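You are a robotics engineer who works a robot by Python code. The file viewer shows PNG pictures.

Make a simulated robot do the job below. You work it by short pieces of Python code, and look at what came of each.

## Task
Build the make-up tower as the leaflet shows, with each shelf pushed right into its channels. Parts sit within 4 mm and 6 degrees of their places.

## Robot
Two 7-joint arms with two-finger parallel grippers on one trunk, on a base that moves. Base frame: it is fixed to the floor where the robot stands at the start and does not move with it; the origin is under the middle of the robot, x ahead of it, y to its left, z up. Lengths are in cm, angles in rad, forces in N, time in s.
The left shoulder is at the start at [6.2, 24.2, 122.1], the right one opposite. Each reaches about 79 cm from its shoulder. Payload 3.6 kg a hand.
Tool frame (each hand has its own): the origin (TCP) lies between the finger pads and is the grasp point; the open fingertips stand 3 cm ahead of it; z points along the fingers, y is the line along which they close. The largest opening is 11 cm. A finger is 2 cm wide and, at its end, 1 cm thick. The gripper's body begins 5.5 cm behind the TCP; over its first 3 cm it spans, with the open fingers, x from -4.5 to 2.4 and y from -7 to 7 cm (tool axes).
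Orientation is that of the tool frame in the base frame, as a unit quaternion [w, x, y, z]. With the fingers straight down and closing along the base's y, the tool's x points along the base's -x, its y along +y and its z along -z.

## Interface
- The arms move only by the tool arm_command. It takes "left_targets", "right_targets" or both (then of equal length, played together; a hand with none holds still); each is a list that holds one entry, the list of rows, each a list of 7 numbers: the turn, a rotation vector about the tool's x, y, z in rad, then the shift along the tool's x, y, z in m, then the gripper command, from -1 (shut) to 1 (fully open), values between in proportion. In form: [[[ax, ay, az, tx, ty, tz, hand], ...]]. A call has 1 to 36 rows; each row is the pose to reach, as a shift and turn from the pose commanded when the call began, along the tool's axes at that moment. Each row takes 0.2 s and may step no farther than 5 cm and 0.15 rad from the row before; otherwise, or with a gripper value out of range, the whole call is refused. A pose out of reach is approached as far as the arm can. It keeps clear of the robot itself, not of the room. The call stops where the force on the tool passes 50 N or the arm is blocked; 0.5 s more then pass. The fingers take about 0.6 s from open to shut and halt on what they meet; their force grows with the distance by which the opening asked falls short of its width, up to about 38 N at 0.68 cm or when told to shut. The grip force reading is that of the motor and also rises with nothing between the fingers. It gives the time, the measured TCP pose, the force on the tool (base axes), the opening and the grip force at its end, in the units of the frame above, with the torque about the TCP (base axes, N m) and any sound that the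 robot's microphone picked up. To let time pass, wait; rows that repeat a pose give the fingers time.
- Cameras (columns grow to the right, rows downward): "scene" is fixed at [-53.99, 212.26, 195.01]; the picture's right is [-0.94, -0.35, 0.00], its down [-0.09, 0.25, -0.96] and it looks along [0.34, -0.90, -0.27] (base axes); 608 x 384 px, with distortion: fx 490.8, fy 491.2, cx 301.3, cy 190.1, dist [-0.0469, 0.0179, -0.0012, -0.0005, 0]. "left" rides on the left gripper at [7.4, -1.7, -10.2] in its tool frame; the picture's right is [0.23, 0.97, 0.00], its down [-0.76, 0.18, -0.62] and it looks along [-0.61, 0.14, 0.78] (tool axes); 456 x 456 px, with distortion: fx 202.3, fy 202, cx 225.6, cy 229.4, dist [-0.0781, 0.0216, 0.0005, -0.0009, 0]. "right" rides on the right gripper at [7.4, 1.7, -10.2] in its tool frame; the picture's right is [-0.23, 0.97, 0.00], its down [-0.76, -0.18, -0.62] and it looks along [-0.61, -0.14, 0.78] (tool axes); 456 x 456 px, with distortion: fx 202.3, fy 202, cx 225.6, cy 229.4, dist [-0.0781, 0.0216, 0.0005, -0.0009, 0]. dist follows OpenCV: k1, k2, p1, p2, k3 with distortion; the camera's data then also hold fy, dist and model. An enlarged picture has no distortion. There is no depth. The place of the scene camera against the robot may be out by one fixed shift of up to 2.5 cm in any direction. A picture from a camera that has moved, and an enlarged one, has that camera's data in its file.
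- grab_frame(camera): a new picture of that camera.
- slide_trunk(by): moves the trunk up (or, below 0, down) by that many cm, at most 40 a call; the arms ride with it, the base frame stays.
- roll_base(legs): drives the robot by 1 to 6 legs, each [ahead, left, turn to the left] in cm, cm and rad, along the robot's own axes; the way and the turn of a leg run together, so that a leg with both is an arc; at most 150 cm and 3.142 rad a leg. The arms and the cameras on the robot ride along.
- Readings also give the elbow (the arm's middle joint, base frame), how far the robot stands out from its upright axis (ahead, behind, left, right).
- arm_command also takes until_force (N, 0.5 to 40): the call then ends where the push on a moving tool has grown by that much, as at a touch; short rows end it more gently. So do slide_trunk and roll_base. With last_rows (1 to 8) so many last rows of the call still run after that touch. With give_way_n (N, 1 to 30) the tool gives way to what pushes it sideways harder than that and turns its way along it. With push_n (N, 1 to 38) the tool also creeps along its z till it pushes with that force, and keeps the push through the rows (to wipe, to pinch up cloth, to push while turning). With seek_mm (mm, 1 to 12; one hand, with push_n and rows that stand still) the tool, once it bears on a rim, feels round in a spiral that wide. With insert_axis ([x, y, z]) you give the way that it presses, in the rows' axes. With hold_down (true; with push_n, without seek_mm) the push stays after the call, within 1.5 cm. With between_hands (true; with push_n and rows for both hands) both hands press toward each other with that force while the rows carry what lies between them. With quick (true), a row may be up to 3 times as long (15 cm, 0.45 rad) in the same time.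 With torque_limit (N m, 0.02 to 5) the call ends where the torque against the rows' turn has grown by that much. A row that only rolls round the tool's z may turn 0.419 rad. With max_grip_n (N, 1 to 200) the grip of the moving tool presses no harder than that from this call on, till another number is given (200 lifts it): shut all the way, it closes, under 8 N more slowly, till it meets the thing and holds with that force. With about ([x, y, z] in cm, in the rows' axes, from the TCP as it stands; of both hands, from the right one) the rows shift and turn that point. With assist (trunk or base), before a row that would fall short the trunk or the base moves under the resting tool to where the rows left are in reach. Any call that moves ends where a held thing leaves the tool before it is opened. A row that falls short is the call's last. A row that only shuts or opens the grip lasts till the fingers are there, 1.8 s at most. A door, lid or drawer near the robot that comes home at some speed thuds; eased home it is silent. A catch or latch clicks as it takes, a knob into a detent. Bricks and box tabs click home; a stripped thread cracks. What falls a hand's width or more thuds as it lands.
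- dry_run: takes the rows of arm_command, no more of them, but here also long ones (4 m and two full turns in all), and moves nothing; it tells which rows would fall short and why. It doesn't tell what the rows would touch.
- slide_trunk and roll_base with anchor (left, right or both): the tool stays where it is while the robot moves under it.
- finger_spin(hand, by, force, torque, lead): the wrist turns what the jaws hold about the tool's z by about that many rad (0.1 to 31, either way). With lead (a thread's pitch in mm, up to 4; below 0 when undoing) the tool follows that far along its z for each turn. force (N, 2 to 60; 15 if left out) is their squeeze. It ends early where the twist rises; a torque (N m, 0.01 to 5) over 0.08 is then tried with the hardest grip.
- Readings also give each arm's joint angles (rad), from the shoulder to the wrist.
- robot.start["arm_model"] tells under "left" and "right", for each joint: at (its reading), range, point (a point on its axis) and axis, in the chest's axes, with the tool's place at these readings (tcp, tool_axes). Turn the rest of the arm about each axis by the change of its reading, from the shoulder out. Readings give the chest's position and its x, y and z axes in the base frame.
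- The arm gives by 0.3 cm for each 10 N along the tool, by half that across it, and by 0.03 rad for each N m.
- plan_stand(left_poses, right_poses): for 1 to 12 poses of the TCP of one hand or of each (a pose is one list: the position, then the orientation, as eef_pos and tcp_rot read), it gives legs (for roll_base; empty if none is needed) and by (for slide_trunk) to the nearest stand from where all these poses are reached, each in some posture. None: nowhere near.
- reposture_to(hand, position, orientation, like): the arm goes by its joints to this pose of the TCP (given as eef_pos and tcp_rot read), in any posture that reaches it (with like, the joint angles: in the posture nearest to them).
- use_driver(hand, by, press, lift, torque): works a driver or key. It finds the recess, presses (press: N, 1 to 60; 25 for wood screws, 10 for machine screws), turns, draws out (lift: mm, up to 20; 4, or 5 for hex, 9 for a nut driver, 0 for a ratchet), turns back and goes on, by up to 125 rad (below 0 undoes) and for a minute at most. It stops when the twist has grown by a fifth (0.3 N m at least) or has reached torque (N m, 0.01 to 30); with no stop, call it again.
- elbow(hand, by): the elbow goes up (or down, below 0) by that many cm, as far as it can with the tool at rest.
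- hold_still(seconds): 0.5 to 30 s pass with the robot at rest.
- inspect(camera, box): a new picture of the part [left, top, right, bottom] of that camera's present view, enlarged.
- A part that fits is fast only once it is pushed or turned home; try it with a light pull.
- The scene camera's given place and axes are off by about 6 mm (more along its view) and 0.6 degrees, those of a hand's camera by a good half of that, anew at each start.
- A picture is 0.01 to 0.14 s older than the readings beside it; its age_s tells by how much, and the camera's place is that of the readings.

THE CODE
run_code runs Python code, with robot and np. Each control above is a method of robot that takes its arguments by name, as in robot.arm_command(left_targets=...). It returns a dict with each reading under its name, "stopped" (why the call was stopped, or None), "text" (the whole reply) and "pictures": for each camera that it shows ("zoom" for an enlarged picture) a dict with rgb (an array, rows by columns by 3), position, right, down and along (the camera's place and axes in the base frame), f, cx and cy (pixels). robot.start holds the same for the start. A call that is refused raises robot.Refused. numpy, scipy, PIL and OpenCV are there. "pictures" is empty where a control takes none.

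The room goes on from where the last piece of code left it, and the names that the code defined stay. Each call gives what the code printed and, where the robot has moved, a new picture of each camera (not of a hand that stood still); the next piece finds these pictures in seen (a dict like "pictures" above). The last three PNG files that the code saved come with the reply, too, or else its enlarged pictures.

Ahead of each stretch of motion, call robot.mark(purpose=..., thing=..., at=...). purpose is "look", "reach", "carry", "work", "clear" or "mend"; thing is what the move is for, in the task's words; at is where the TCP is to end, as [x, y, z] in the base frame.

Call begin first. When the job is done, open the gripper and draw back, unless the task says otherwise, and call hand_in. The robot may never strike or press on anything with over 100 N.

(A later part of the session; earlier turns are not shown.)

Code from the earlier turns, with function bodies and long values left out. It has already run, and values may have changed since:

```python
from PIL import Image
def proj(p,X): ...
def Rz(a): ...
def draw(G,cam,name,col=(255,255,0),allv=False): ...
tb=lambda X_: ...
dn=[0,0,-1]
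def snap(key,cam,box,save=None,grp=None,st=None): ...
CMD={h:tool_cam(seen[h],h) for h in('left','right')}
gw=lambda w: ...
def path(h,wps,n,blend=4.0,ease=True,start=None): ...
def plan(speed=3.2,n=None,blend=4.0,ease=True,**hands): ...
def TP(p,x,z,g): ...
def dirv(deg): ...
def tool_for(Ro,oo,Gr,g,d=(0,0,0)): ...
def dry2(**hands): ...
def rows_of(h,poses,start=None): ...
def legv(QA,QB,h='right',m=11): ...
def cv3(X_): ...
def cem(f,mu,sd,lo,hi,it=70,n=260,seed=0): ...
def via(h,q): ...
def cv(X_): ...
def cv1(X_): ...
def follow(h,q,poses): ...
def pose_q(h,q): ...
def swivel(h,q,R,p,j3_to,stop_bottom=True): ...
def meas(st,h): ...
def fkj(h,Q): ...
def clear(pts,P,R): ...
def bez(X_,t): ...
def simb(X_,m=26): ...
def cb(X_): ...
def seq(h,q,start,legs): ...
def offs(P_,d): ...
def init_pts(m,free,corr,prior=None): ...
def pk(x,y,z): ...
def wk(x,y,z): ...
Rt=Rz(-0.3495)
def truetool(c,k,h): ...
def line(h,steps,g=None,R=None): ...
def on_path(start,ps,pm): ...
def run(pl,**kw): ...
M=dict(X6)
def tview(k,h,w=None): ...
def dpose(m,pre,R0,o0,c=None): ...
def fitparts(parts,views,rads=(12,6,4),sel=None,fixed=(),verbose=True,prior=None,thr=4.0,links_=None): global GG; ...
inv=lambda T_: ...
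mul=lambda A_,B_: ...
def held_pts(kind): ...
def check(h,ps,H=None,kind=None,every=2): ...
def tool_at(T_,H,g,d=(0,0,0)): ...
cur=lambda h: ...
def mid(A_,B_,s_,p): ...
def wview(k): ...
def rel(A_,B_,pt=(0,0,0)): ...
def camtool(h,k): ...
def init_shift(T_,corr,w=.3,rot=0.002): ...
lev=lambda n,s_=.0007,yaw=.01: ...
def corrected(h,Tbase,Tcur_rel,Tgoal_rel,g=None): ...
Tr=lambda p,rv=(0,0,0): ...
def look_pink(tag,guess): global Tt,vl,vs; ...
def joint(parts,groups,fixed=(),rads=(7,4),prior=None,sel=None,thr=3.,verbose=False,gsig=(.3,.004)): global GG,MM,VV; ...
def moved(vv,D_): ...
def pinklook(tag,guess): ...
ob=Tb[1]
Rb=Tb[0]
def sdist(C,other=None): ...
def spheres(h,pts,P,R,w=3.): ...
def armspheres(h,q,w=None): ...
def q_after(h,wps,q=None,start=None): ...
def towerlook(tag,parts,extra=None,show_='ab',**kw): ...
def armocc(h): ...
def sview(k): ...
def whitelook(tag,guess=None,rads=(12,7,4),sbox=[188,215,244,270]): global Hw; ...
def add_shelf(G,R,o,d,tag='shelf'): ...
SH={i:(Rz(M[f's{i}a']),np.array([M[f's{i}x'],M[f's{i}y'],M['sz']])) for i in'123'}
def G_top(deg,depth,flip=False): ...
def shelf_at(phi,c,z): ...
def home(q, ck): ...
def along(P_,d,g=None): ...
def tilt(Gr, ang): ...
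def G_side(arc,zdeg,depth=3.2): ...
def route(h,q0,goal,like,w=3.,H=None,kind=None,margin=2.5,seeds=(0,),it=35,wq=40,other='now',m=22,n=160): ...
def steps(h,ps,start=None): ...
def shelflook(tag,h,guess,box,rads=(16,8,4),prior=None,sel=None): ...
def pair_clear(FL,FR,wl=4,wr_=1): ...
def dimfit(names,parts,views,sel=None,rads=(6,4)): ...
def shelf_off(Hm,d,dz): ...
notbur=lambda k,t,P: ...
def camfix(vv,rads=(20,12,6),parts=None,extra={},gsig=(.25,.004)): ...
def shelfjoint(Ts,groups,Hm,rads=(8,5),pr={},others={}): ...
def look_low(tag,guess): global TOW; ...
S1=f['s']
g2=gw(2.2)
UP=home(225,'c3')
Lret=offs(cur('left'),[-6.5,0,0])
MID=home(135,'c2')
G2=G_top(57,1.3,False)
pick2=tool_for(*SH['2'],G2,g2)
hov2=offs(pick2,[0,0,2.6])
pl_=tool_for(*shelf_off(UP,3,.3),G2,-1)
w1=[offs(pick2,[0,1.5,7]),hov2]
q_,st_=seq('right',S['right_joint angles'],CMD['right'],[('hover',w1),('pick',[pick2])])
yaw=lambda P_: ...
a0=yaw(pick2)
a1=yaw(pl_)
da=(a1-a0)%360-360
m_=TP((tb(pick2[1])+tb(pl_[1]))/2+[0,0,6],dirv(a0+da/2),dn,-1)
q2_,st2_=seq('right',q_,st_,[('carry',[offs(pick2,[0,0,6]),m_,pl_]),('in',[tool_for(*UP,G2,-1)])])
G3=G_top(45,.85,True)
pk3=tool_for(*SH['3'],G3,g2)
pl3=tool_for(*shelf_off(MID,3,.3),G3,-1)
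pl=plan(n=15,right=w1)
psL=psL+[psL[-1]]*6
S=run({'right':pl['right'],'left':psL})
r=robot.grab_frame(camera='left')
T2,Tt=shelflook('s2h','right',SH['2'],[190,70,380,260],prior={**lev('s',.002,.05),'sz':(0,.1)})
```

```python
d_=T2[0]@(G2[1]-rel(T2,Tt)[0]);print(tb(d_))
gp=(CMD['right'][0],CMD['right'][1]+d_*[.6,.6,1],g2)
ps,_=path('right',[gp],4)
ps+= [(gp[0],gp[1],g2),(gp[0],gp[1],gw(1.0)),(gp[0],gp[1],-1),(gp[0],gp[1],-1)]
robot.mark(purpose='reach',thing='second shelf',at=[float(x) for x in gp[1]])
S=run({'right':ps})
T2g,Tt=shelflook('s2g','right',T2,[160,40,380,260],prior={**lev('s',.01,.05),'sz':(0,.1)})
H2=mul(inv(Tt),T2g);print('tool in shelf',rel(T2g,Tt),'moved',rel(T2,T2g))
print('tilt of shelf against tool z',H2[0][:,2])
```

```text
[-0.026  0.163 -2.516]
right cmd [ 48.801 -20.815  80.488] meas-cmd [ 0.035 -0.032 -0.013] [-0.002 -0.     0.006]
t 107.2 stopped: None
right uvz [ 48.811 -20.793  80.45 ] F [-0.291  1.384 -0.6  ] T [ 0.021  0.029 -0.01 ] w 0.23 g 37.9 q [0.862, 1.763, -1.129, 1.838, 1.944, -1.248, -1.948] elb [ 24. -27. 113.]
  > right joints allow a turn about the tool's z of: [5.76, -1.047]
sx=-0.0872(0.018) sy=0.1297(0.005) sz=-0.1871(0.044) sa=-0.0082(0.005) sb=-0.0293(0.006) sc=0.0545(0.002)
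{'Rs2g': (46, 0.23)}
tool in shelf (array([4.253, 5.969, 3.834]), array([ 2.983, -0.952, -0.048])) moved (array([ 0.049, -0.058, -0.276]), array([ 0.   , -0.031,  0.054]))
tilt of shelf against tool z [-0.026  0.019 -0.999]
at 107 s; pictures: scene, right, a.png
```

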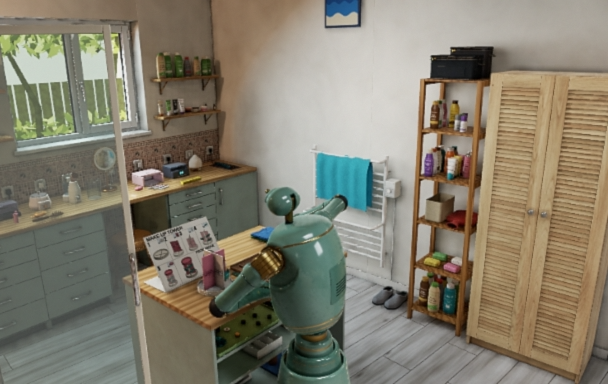

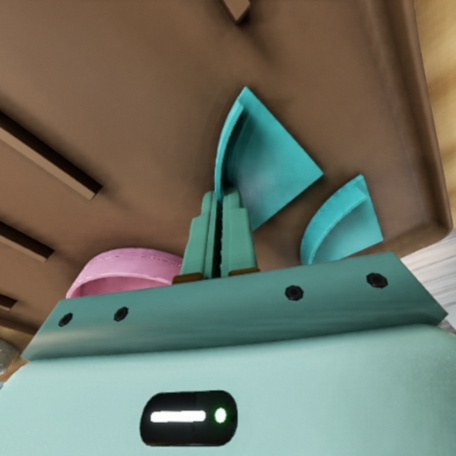

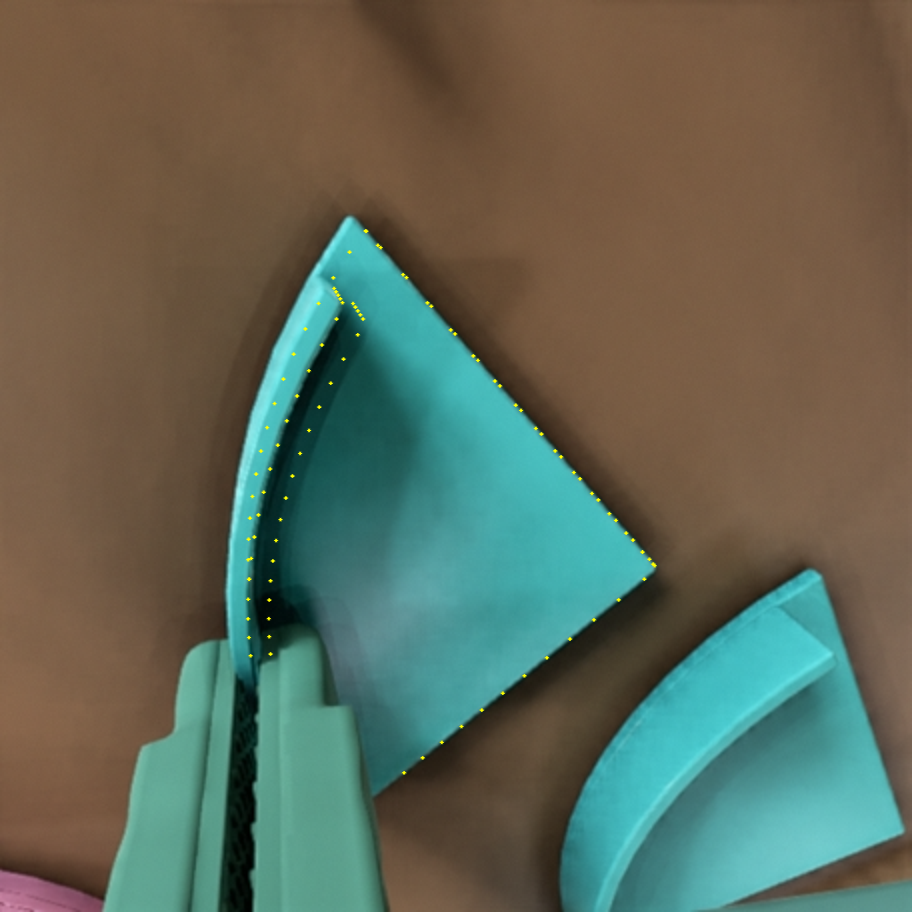

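```python
selS=lambda k,t,P:~np.char.endswith(t,'low')&~np.char.endswith(t,'bot')&~np.char.endswith(t,'tab')
v={'Rs2g':wview('Rs2g')}
from scipy.optimize import least_squares
def pnp(T_,cam,pts,uv,sig=(.3,.3,.1,.003,.003,.1)):
    pts=np.array(pts,float);uv=np.array(uv,float)
    def res_(x):
        Tn=mul(T_,Tr(x[:3],x[3:]));return np.r_[(proj(cam,pts@Tn[0].T+Tn[1])-uv).ravel()/2,x/np.array(sig)]
    x=least_squares(res_,np.zeros(6)).x;return mul(T_,Tr(x[:3],x[3:]))
xe=np.sqrt(M['sr']**2-M['se']**2)-M['se']
print(proj(v['Rs2g'],np.array([[0,0,0],[xe,0,0],[0,xe,0]])@T2[0].T+T2[1]))
T0=pnp(T2,v['Rs2g'],[[0,0,0],[xe,0,0]],[[657,567],[350,214]])
T2g=fitparts({'s':('shelf',*T0)},v,rads=(8,5,3),prior={**lev('s',.01,.05),'sz':(0,.1)},sel=selS)['s'];draw(GG,v['Rs2g'],'a.png')
H2=mul(inv(Tt),T2g);print('tool in shelf',rel(T2g,Tt),'moved',rel(T2,T2g))
print('tilt of shelf against tool z',H2[0][:,2])
```

```text
[[661.409 578.355]
 [388.306 211.484]
 [347.587 808.85 ]]
sx=0.0073(0.015) sy=0.0015(0.005) sz=0.0756(0.038) sa=-0.0009(0.005) sb=-0.0006(0.005) sc=-0.0018(0.002)
{'Rs2g': (55, 0.2)}
tool in shelf (array([3.827, 5.96 , 3.497]), array([ 2.992, -0.955, -0.004])) moved (array([ 0.359, -0.032,  0.187]), array([-0.001, -0.001,  0.055]))
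tilt of shelf against tool z [-0.002  0.002 -1.   ]
at 107 s; pictures: a.png
```

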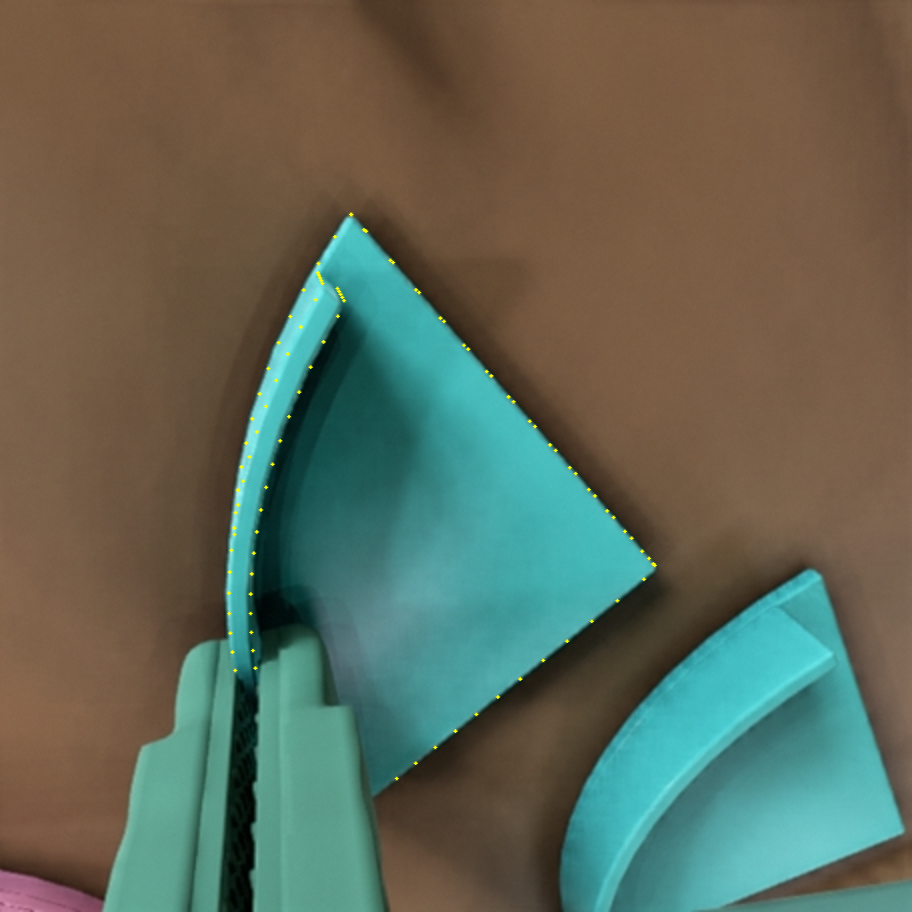

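```python
H2=(H2[0],H2[1]+[0,0,.04])
Tb=(Rb,ob)
def home2(q,ck):
    Hm=home(q,ck);Rr=Rz(-.004);return (Rr@Hm[0],ob+Rr@(Hm[1]-ob))
UP=home2(225,'c3');MID=home2(135,'c2')
goal=tool_at(shelf_off(UP,2.0,.12),H2,-1);pre=offs(goal,[-2.5,-5,0.3])
a0=yaw(cur('right'));a1=yaw(goal);da=(a1-a0)%360-360;print(a0,a1,da)
p0=tb(CMD['right'][1]);p1=tb(pre[1])
w=[offs(cur('right'),[0,0,3.5]),TP(p0+[0,3,7.5],dirv(a0+da*.12),dn,-1),TP((p0+p1)/2+[0,0,4.5],dirv(a0+da*.56),dn,-1),pre,goal]
ps,L_=path('right',w,32);print(L_,steps('right',ps))
Fq=check('right',ps,H2,'shelf',every=3)
FL=np.tile(np.r_[S['left_joint angles'],0],(len(Fq),1));print(pair_clear(FL,Fq).round(1)[-12:])
dry2(right=ps)
```

```text
-28.41574071404022 144.44835080639487 -187.1359084795649
116.8857673064741 (np.float64(0.125), np.float64(2.17))
 0 tcp [ 48.8 -20.8  81.4] q [ 0.87  1.78 -1.12  1.85  1.97 -1.27 -1.94] e 0.000 elb [ 24. -27. 114.] wr [ 49. -21. 100.] obj [ 44.8 -27.2  77.6] [ 53.2 -19.8  79.7]
 3 tcp [ 48.8 -19.6  85.7] q [ 0.88  1.83 -1.02  1.92  2.05 -1.39 -1.7 ] e 0.000 elb [ 23. -27. 116.] wr [ 49. -20. 105.] obj [ 44.7 -25.7  81.8] [ 52.2 -17.9  83.9]
 6 tcp [ 48.9 -15.9  88.4] q [ 0.84  1.83 -0.87  2.01  2.1  -1.5  -1.17] e 0.000 elb [ 23. -27. 116.] wr [ 49. -16. 107.] obj [ 43.  -22.9  84.5] [ 50.  -13.   86.6]
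 9 tcp [ 49.1 -11.2  89.3] q [ 0.77  1.74 -0.7   2.1   2.11 -1.63 -0.57] e 0.000 elb [ 25. -27. 114.] wr [ 49. -11. 108.] obj [ 42.2 -18.   85.5] [49.7 -7.3 87.6]
12 tcp [49.3 -6.4 90.3] q [ 0.75  1.57 -0.55  2.16  2.16 -1.88  0.09] e 0.000 elb [ 28. -26. 110.] wr [ 49.  -6. 109.] obj [ 42.3 -12.1  86.4] [49.3 -2.2 88.6]
15 tcp [49.5 -1.6 91.3] q [ 0.92  1.36 -0.59  2.2   2.26 -2.18  0.79] e 0.000 elb [ 32. -24. 105.] wr [ 50.  -2. 110.] obj [43.5 -5.4 87.4] [51.   2.3 89.6]
18 tcp [49.8  3.6 92. ] q [ 1.16  1.19 -0.79  2.21  2.35 -2.33  1.42] e 0.000 elb [ 36. -21. 104.] wr [ 50.   4. 111.] obj [42.9  2.2 88.2] [52.5  9.3 90.3]
21 tcp [50.   9.2 92.6] q [ 1.37  1.03 -1.    2.18  2.37 -2.35  1.97] e 0.000 elb [ 40. -17. 104.] wr [ 50.   9. 112.] obj [43.1  8.6 88.7] [53.7 16.  90.9]
24 tcp [50.2 14.8 93.2] q [ 1.52  0.87 -1.16  2.11  2.36 -2.3   2.44] e 0.000 elb [ 44. -13. 105.] wr [ 50.  15. 112.] obj [44.2 14.7 89.3] [54.3 21.8 91.5]
27 tcp [50.5 20.4 93.8] q [ 1.64  0.71 -1.29  2.01  2.33 -2.23  2.85] e 0.000 elb [ 47.  -8. 107.] wr [ 50.  20. 113.] obj [46.2 19.2 89.9] [54.4 26.7 92. ]
30 tcp [52.6 26.  93.7] q [ 1.67  0.52 -1.32  1.81  2.29 -2.22  2.93] e 0.000 elb [ 48.  -2. 107.] wr [ 53.  26. 113.] obj [48.9 24.4 89.8] [56.4 31.9 91.9]
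31 tcp [53.  26.8 93.6] q [ 1.67  0.49 -1.32  1.77  2.28 -2.22  2.92] e 0.000 elb [ 48.  -1. 107.] wr [ 53.  27. 113.] obj [49.3 25.2 89.8] [56.8 32.8 91.9]
[19.8 18.1 16.4 14.7 13.  11.5 10.   8.6  7.2  6.3  5.9  5.8]
every row is in reach
at 107 s; pictures: scene
```

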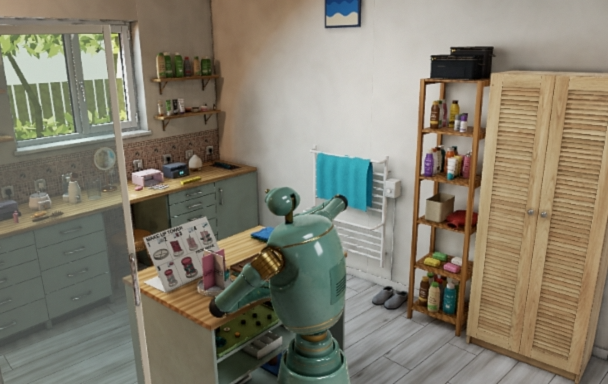

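```python
robot.mark(purpose='carry',thing='second shelf to the upper channel',at=[float(x) for x in goal[1]])
S=run({'right':ps})
r=robot.grab_frame(camera='right');Image.fromarray(r['pictures']['right']['rgb']).resize((912,912),Image.LANCZOS).save('b.png')
r=robot.grab_frame(camera='left');Image.fromarray(r['pictures']['left']['rgb']).resize((912,912),Image.LANCZOS).save('c.png')
```

```text
right cmd [52.977 26.794 93.624] meas-cmd [-0.045 -0.026 -0.242] [-0.005 -0.003  0.006]
t 114.1 stopped: None
right uvz [52.952 26.749 93.4  ] F [ 0.616 -0.521 -0.8  ] T [-0.012 -0.026  0.01 ] w 0.24 g 37.9 q [1.758, 0.504, -1.44, 1.777, 2.258, -2.086, 2.843] elb [ 49.  -1. 109.]
  > right joints allow a turn about the tool's z of: [0.873, -6.283]
at 114 s; pictures: scene, right, b.png, c.png
```

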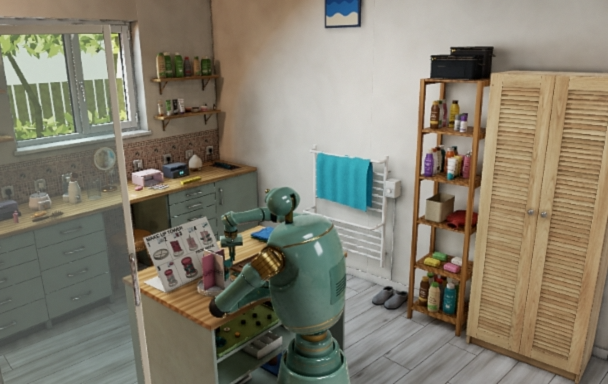

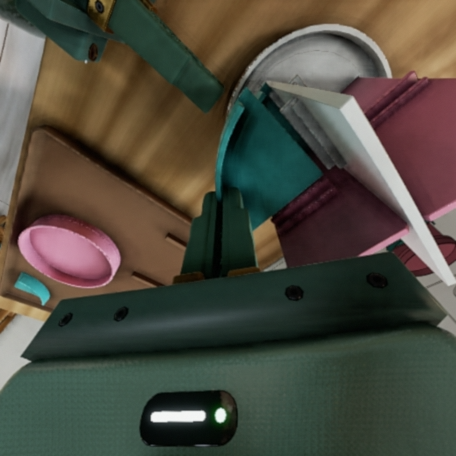

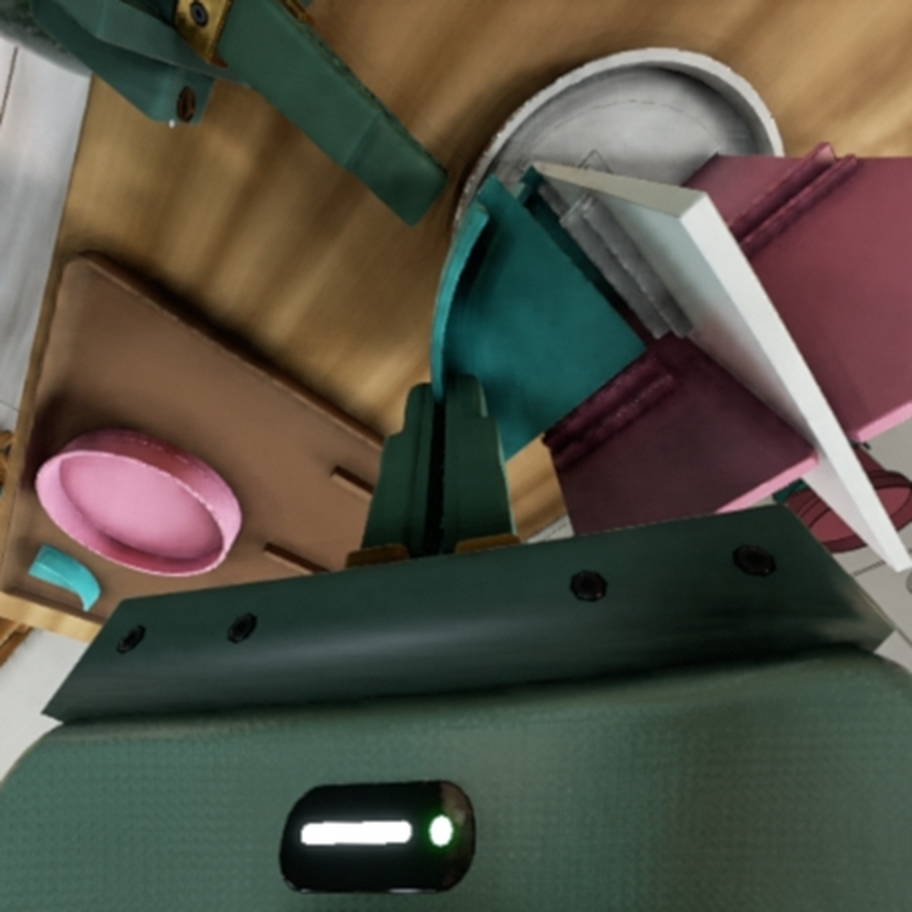

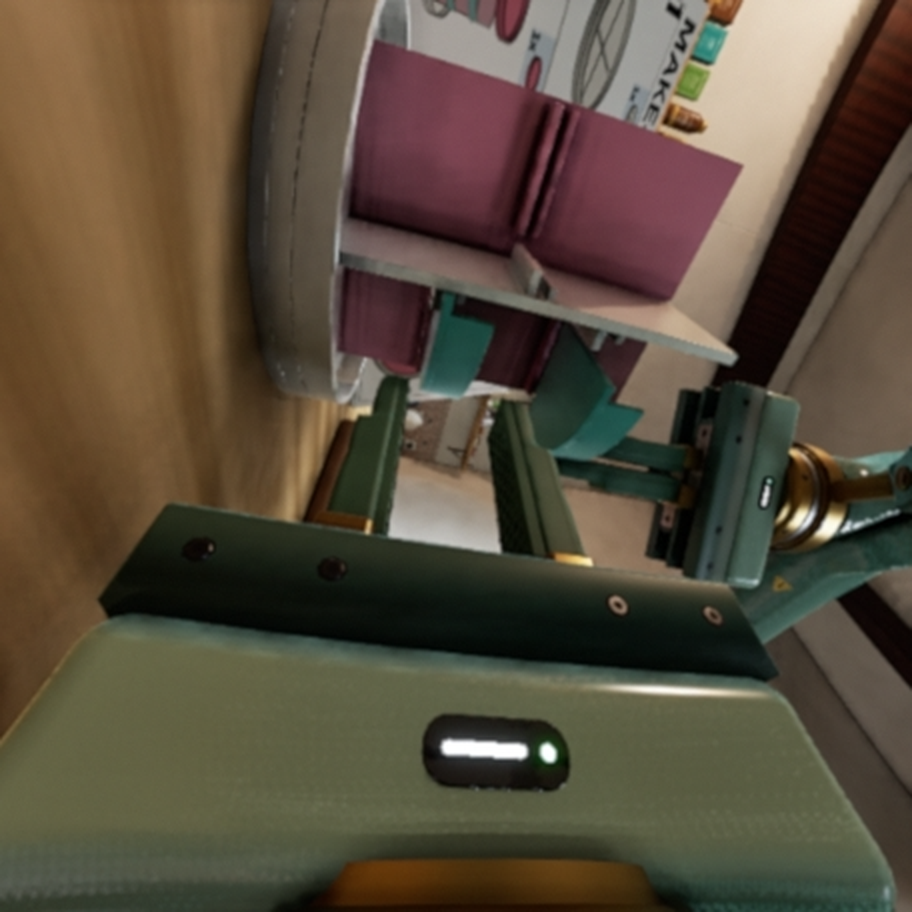

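```python
tag='u0'
snap('L'+tag,'left',[140,15,390,265]);snap('L'+tag+'z','left',[255,140,345,230]);snap('R'+tag,'right',[200,15,456,271]);snap('R'+tag+'z','right',[210,70,380,240])
Tt=camtool('right','R'+tag);Ts=mul(Tt,H2);ex={'s':('shelf',*Ts),'l':('shelf',*S1)}
VL={k:wview(k) for k in('L'+tag,'L'+tag+'z')};VR={k:wview(k) for k in('R'+tag,'R'+tag+'z')}
DL=camfix(VL,extra=ex);imL=draw(GG,VV['L'+tag],'a.png')
DR=camfix(VR,extra=ex);imR=draw(GG,VV['R'+tag],'b.png')
```

```text
cam shift [0.135 0.006 0.   ] [ 0.    -0.001 -0.003]
cam shift [0.014 0.135 0.147] [ 0.    -0.005 -0.001]
at 114 s; pictures: a.png, b.png
```

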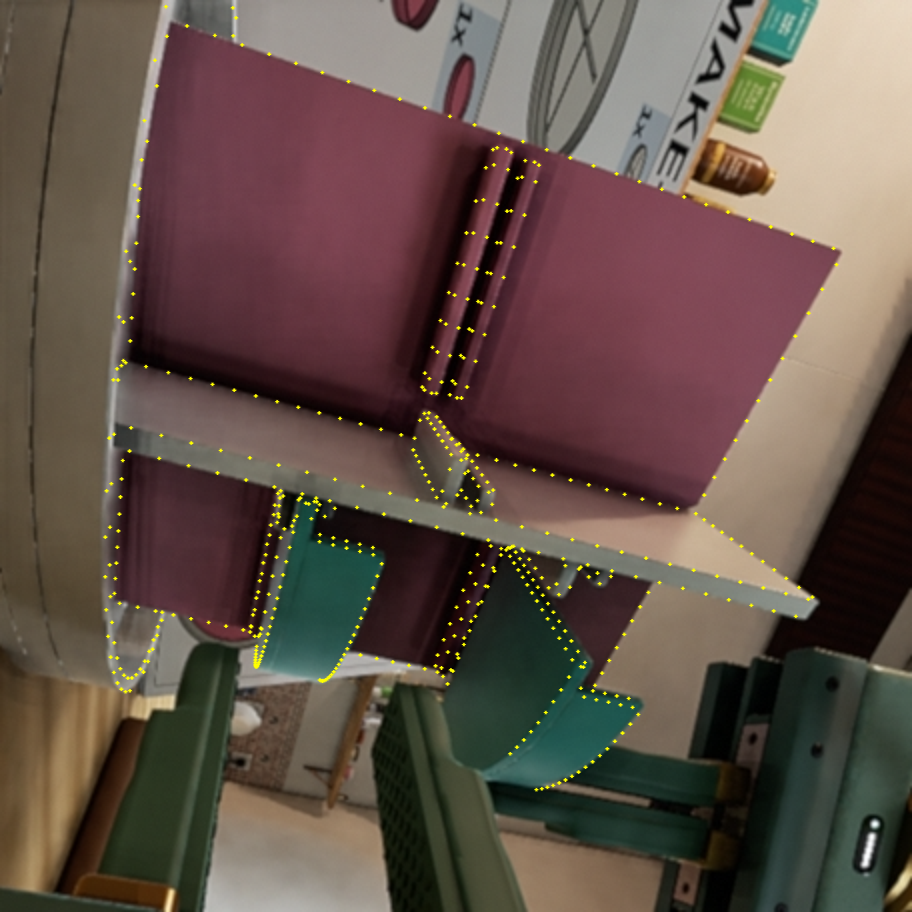

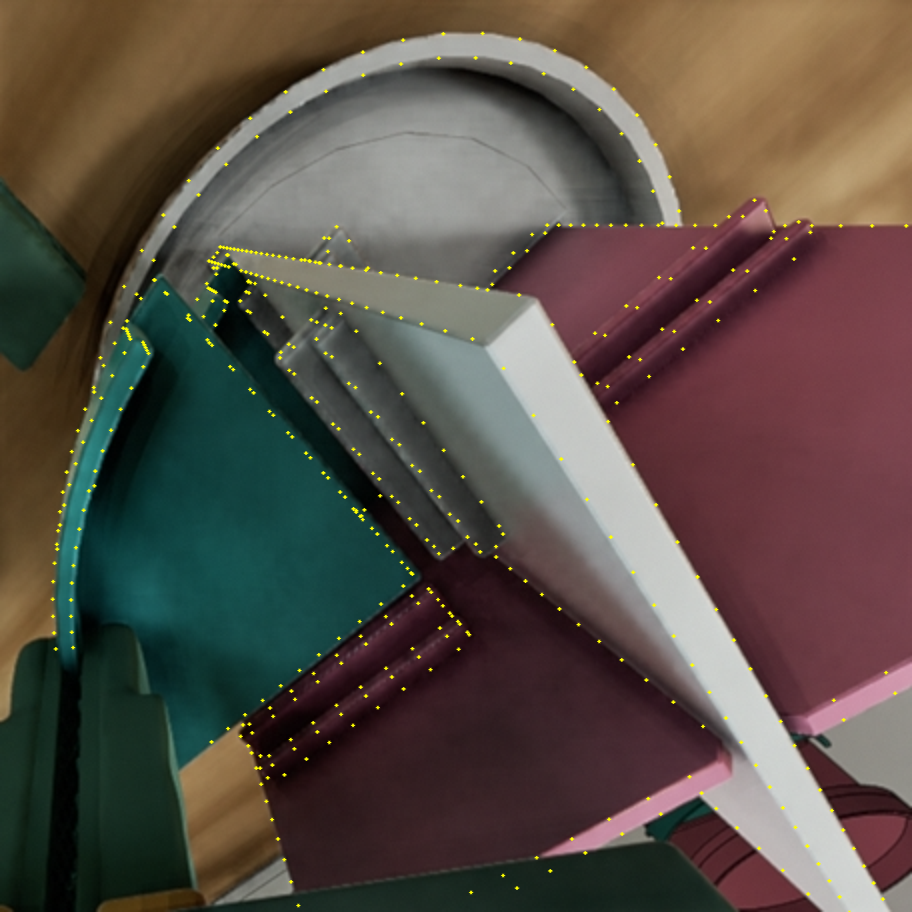

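```python
def hts(Hm,T_):
    T_=mul(inv(Hm),T_);return [round(float((T_[0]@q+T_[1])[2]),3) for q in np.array([[0,0,0],[7,0,0],[0,7,0],[5,5,0]])]
Ts2=shelfjoint(mul(DR,Ts),{'L':moved(VL,DL),'R':moved(VR,DR)},UP,others={'l':('shelf',*S1)})
print({k:round(v,3) for k,v in MM.items() if k[0] in'LR'})
draw(GG,VV['L'+tag+'z'],'a.png');draw(GG,VV['R'+tag+'z'],'b.png')
print('by the right camera alone',rel(UP,mul(DR,Ts)),hts(UP,mul(DR,Ts)))
print('by the readings',rel(UP,Ts))
```

```text
shelf vs home [ 1.502  1.288 -0.072] [0.002 0.005 0.005] heights of apex, x tab, y tab, middle: [-0.072, -0.109, -0.062, -0.091]
{'Lx': np.float64(-0.0), 'Ly': np.float64(0.002), 'Lz': np.float64(-0.002), 'La': np.float64(0.0), 'Lb': np.float64(-0.0), 'Lc': np.float64(-0.0), 'Rx': np.float64(0.007), 'Ry': np.float64(0.001), 'Rz': np.float64(-0.02), 'Ra': np.float64(0.0), 'Rb': np.float64(0.0), 'Rc': np.float64(0.0)}
by the right camera alone (array([ 1.517,  1.289, -0.028]), array([0.003, 0.007, 0.005])) [-0.028, -0.079, -0.004, -0.047]
by the readings (array([ 1.507,  1.417, -0.162]), array([0.005, 0.003, 0.006]))
at 114 s; pictures: a.png, b.png
```

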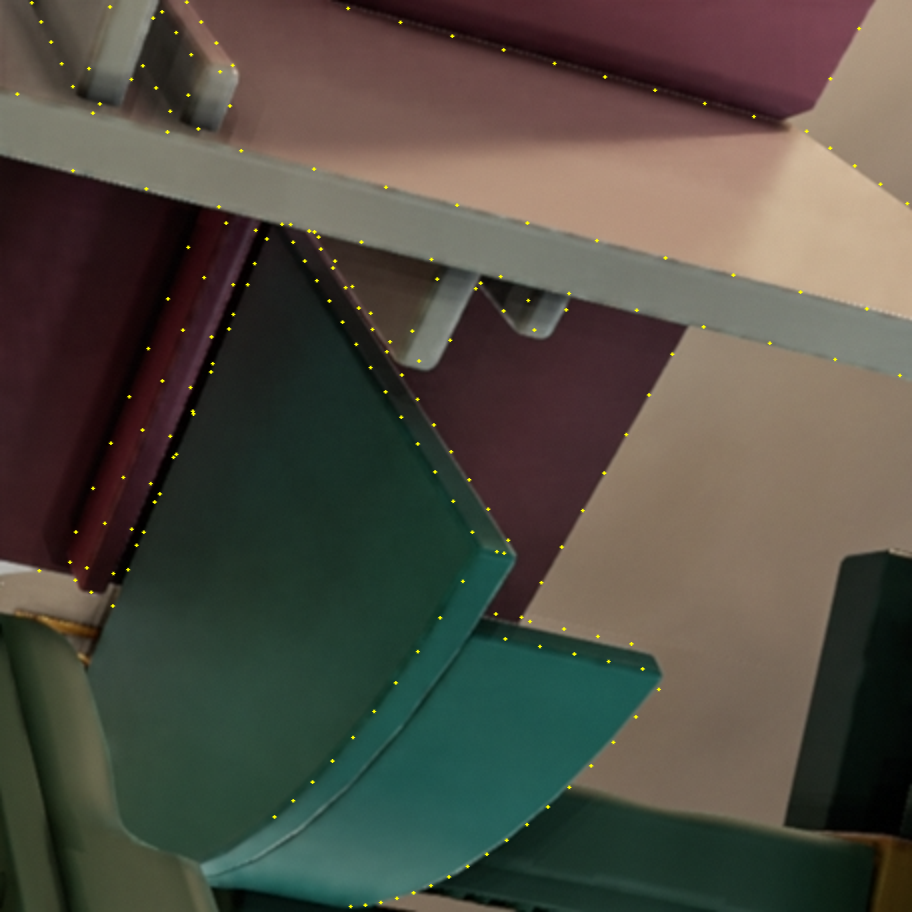

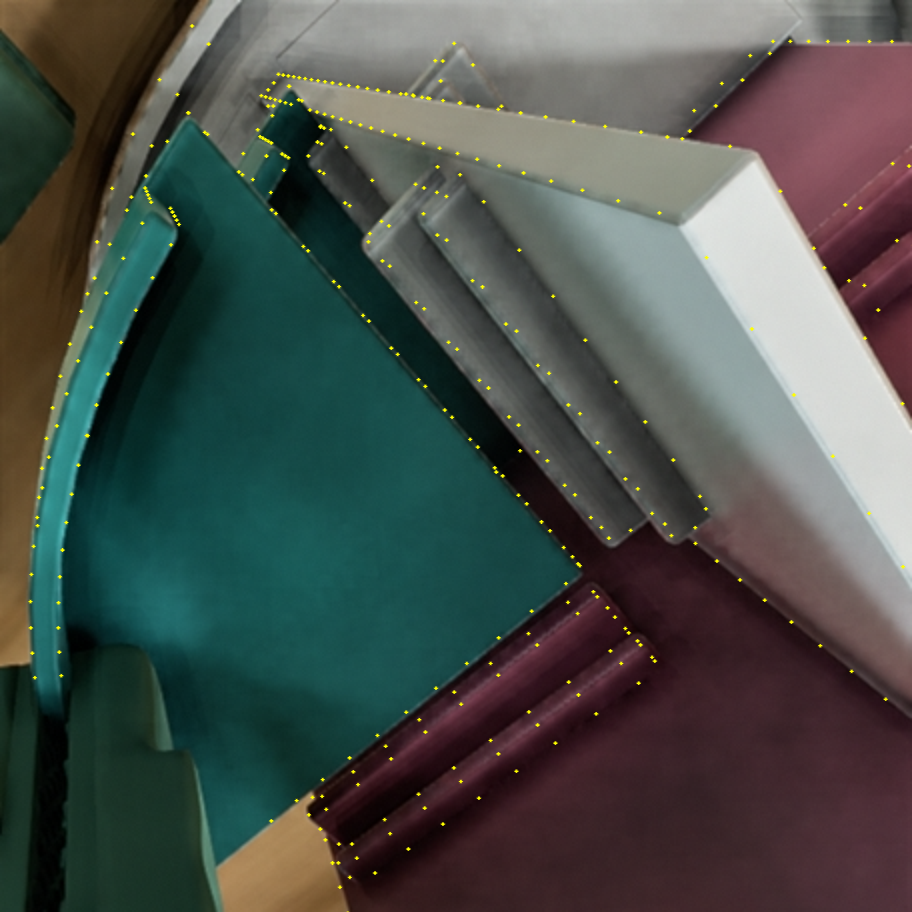

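```python
now=mul(inv(UP),Ts2)
w=[corrected('right',UP,now,Tr([1.1,1.05,.2])),corrected('right',UP,now,Tr([.8,.8,.2])),corrected('right',UP,now,Tr([.56,.56,.14])),corrected('right',UP,now,Tr([.55,.55,.12]))]
robot.mark(purpose='carry',thing='second shelf onto the ledges of the upper channel',at=[float(x) for x in w[-1][1]])
S=run({'right':w},until_force=4)
def look_up(tag,Hm,H,others,Lb=([140,15,390,265],[255,140,345,230]),Rb_=([200,15,456,271],[210,70,380,240])):
    global VL,VR,DL,DR
    snap('L'+tag,'left',Lb[0]);snap('L'+tag+'z','left',Lb[1]);snap('R'+tag,'right',Rb_[0]);snap('R'+tag+'z','right',Rb_[1])
    Tt=camtool('right','R'+tag);Ts=mul(Tt,H);ex={'s':('shelf',*Ts),**others}
    VL={k:wview(k) for k in('L'+tag,'L'+tag+'z')};VR={k:wview(k) for k in('R'+tag,'R'+tag+'z')}
    DL=camfix(VL,extra=ex);DR=camfix(VR,extra=ex)
    T_=shelfjoint(mul(DR,Ts),{'L':moved(VL,DL),'R':moved(VR,DR)},Hm,others=others)
    draw(GG,VV['L'+tag+'z'],'a.png');draw(GG,VV['R'+tag+'z'],'b.png')
    print('right camera alone',rel(Hm,mul(DR,Ts)),hts(Hm,mul(DR,Ts)));return T_
Ts2=look_up('u1',UP,H2,{'l':('shelf',*S1)})
```

```text
right cmd [53.919 27.543 93.827] meas-cmd [-0.08   0.117 -0.241] [ 0.001 -0.002  0.003]
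t 115.3 stopped: None
right uvz [53.806 27.646 93.59 ] F [-1.051  0.256 -0.9  ] T [-0.038  0.018  0.01 ] w 0.24 g 38.2 q [1.759, 0.478, -1.435, 1.719, 2.26, -2.086, 2.819] elb [ 48.  -1. 109.]
  > right joints allow a turn about the tool's z of: [1.047, -6.283]
cam shift [ 0.116 -0.002  0.016] [ 0.    -0.001 -0.004]
cam shift [-0.003 -0.005  0.099] [-0.001 -0.004 -0.001]
shelf vs home [0.519 0.554 0.233] [-0.011  0.006 -0.002] heights of apex, x tab, y tab, middle: [0.233, 0.19, 0.155, 0.147]
right camera alone (array([0.545, 0.537, 0.174]), array([-0.003,  0.001, -0.003])) [0.174, 0.168, 0.154, 0.155]
at 115 s; pictures: scene, right, a.png, b.png
```

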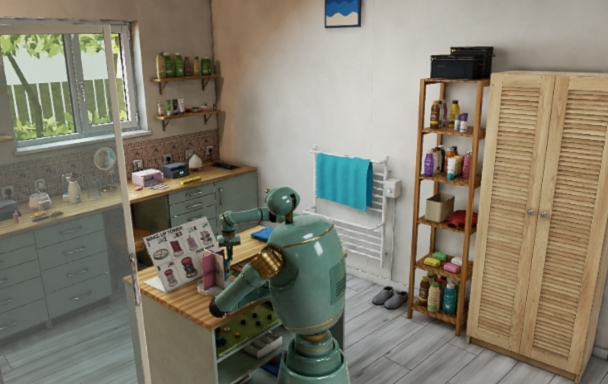

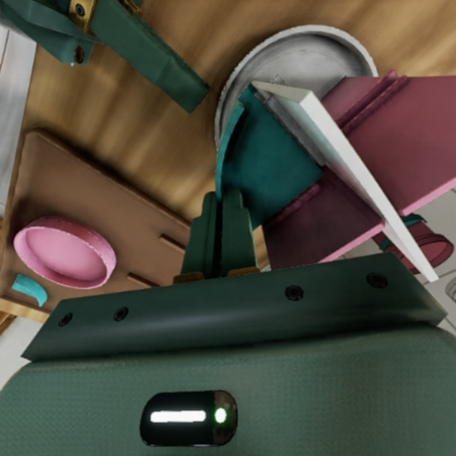

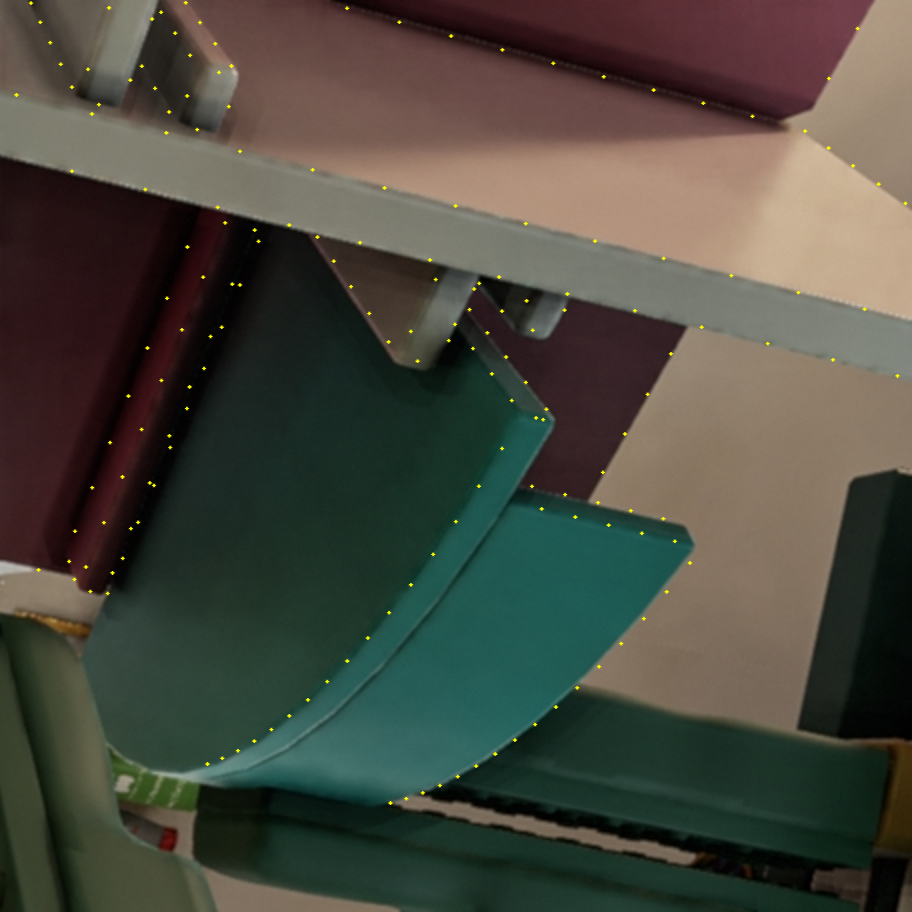

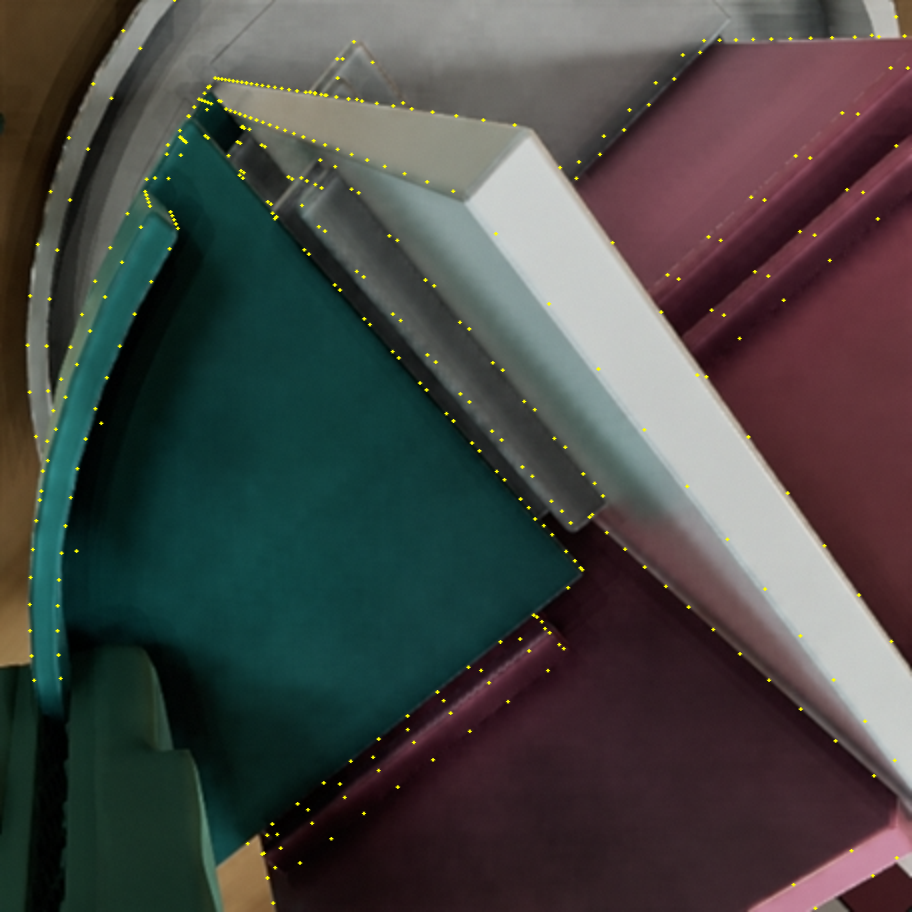

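```python
now=Tr([.535,.545,.165],[-.003,.002,-.002])
w=[corrected('right',UP,now,Tr(p_,[-.002,.001,-.001])) for p_ in([.52,.52,.06],[.42,.42,.04],[.28,.28,.04],[.12,.12,.04])]
robot.mark(purpose='work',thing='push the second shelf into its channels',at=[float(x) for x in corrected('right',UP,now,Tr([0,0,0]))[1]])
S=run({'right':w},until_force=4)
Ts2=look_up('u2',UP,H2,{'l':('shelf',*S1)})
```

```text
right cmd [54.345 27.967 93.711] meas-cmd [-0.134  0.007 -0.227] [ 0.001 -0.001  0.003]
t 116.4 stopped: None
right uvz [54.206 28.068 93.5  ] F [ 0.701 -0.17  -0.1  ] T [0.006 0.013 0.   ] w 0.24 g 37.4 q [1.759, 0.463, -1.435, 1.691, 2.257, -2.086, 2.806] elb [ 48.  -0. 109.]
  > right joints allow a turn about the tool's z of: [1.047, -6.283]
cam shift [ 0.134 -0.007  0.012] [-0.    -0.001 -0.003]
cam shift [0.056 0.137 0.006] [ 0.008 -0.01   0.009]
shelf vs home [0.162 0.25  0.019] [-0.018 -0.007  0.006] heights of apex, x tab, y tab, middle: [0.019, 0.071, -0.11, -0.036]
right camera alone (array([ 0.155,  0.244, -0.051]), array([-0.013,  0.002,  0.008])) [-0.051, -0.063, -0.14, -0.123]
at 116 s; pictures: scene, right, a.png, b.png
```

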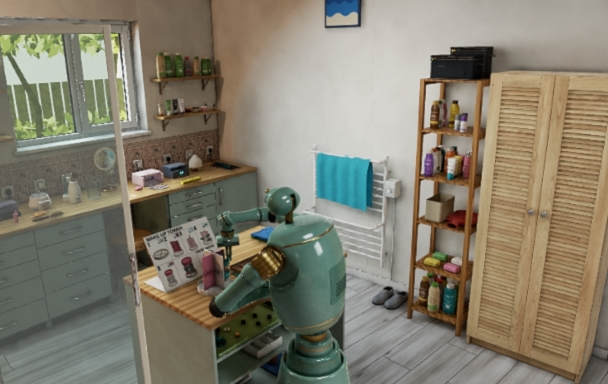

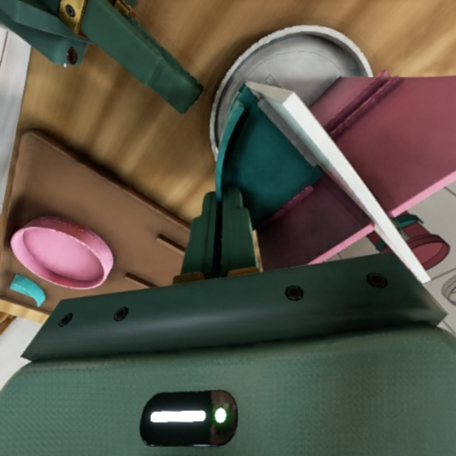

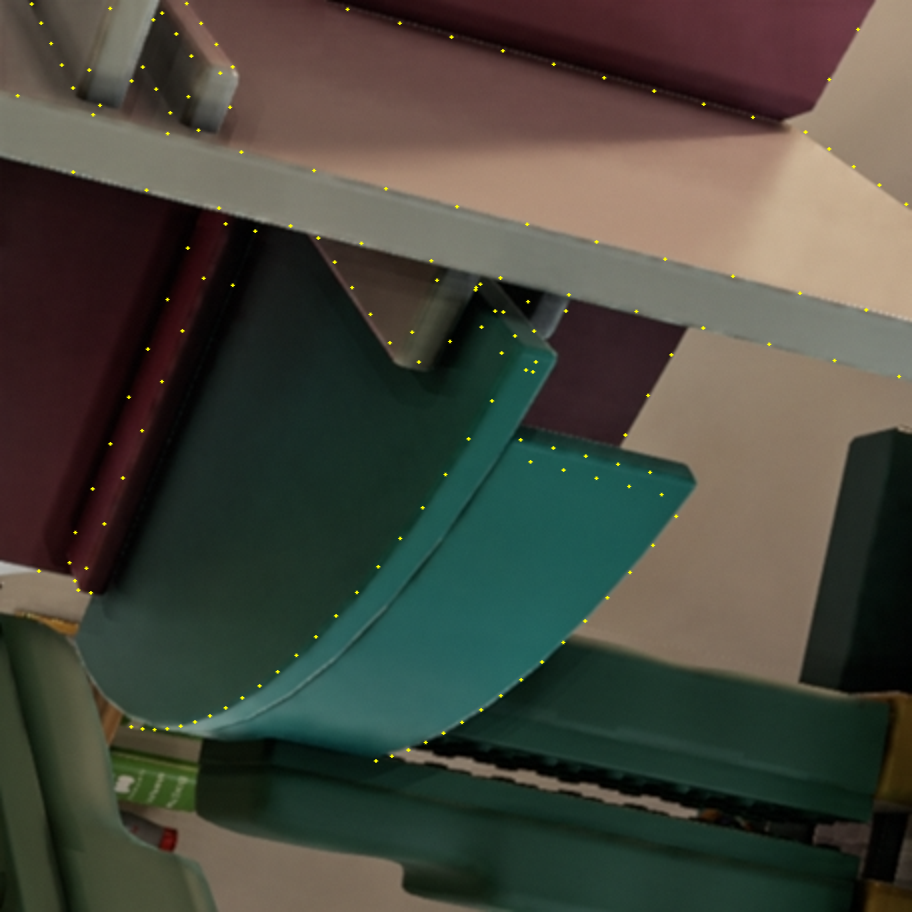

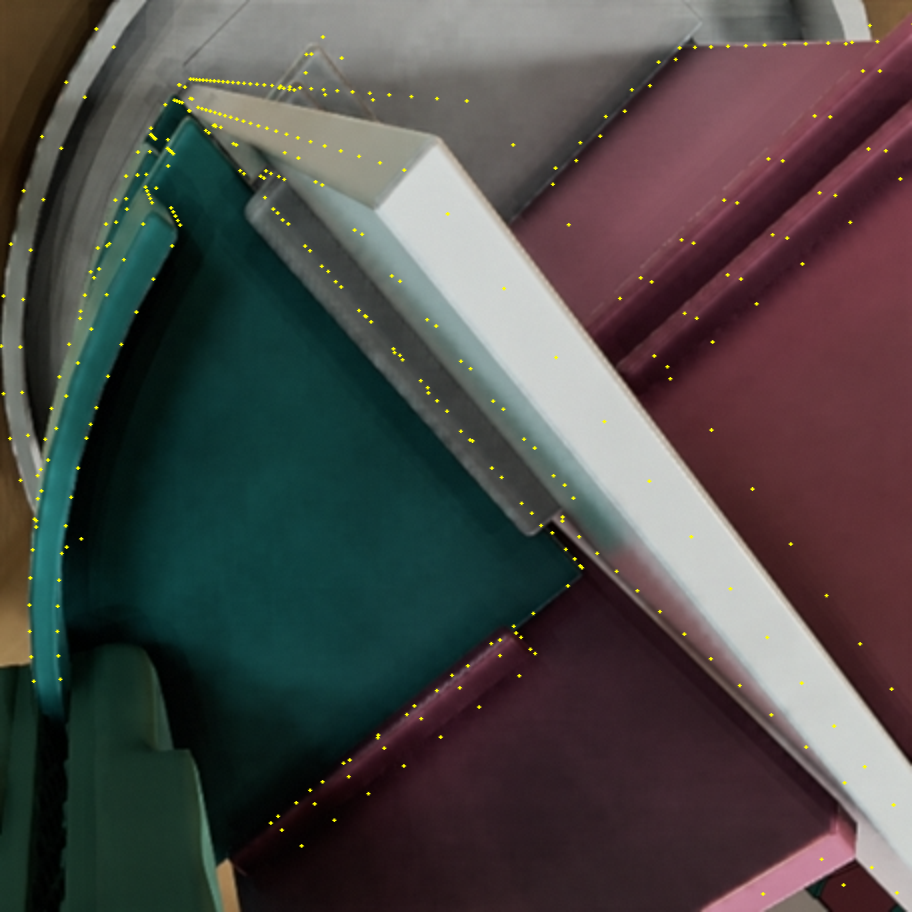

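```python
def refit(tag,Hm,H,others,guess):
    global VL,VR,DL,DR
    Tt=camtool('right','R'+tag);Ts=mul(Tt,H);Tg=mul(Hm,guess);ex={'s':('shelf',*Tg),**others}
    VL={k:wview(k) for k in('L'+tag,'L'+tag+'z')};VR=moved({k:wview(k) for k in('R'+tag,'R'+tag+'z')},mul(Tg,inv(Ts)))
    DL=camfix(VL,extra=ex);DR=camfix(VR,extra=ex,rads=(14,9,5))
    T_=shelfjoint(mul(DR,Tg),{'L':moved(VL,DL),'R':moved(VR,DR)},Hm,others=others)
    draw(GG,VV['L'+tag+'z'],'a.png');draw(GG,VV['R'+tag+'z'],'b.png')
    print('right camera alone',rel(Hm,mul(DR,Tg)),hts(Hm,mul(DR,Tg)));return T_
OTH={'l':('shelf',*S1)}
Ts2=refit('u2',UP,H2,OTH,Tr([.12,.1,.06],[-.003,.001,-.002]))
```

```text
cam shift [ 0.134 -0.007  0.012] [-0.    -0.001 -0.003]
cam shift [-0.009 -0.037  0.029] [ 0.001  0.004 -0.001]
shelf vs home [0.099 0.16  0.105] [ 0.003 -0.003 -0.004] heights of apex, x tab, y tab, middle: [0.105, 0.125, 0.126, 0.134]
right camera alone (array([0.11 , 0.136, 0.091]), array([-0.003, -0.003, -0.003])) [0.091, 0.113, 0.072, 0.092]
at 116 s; pictures: a.png, b.png
```

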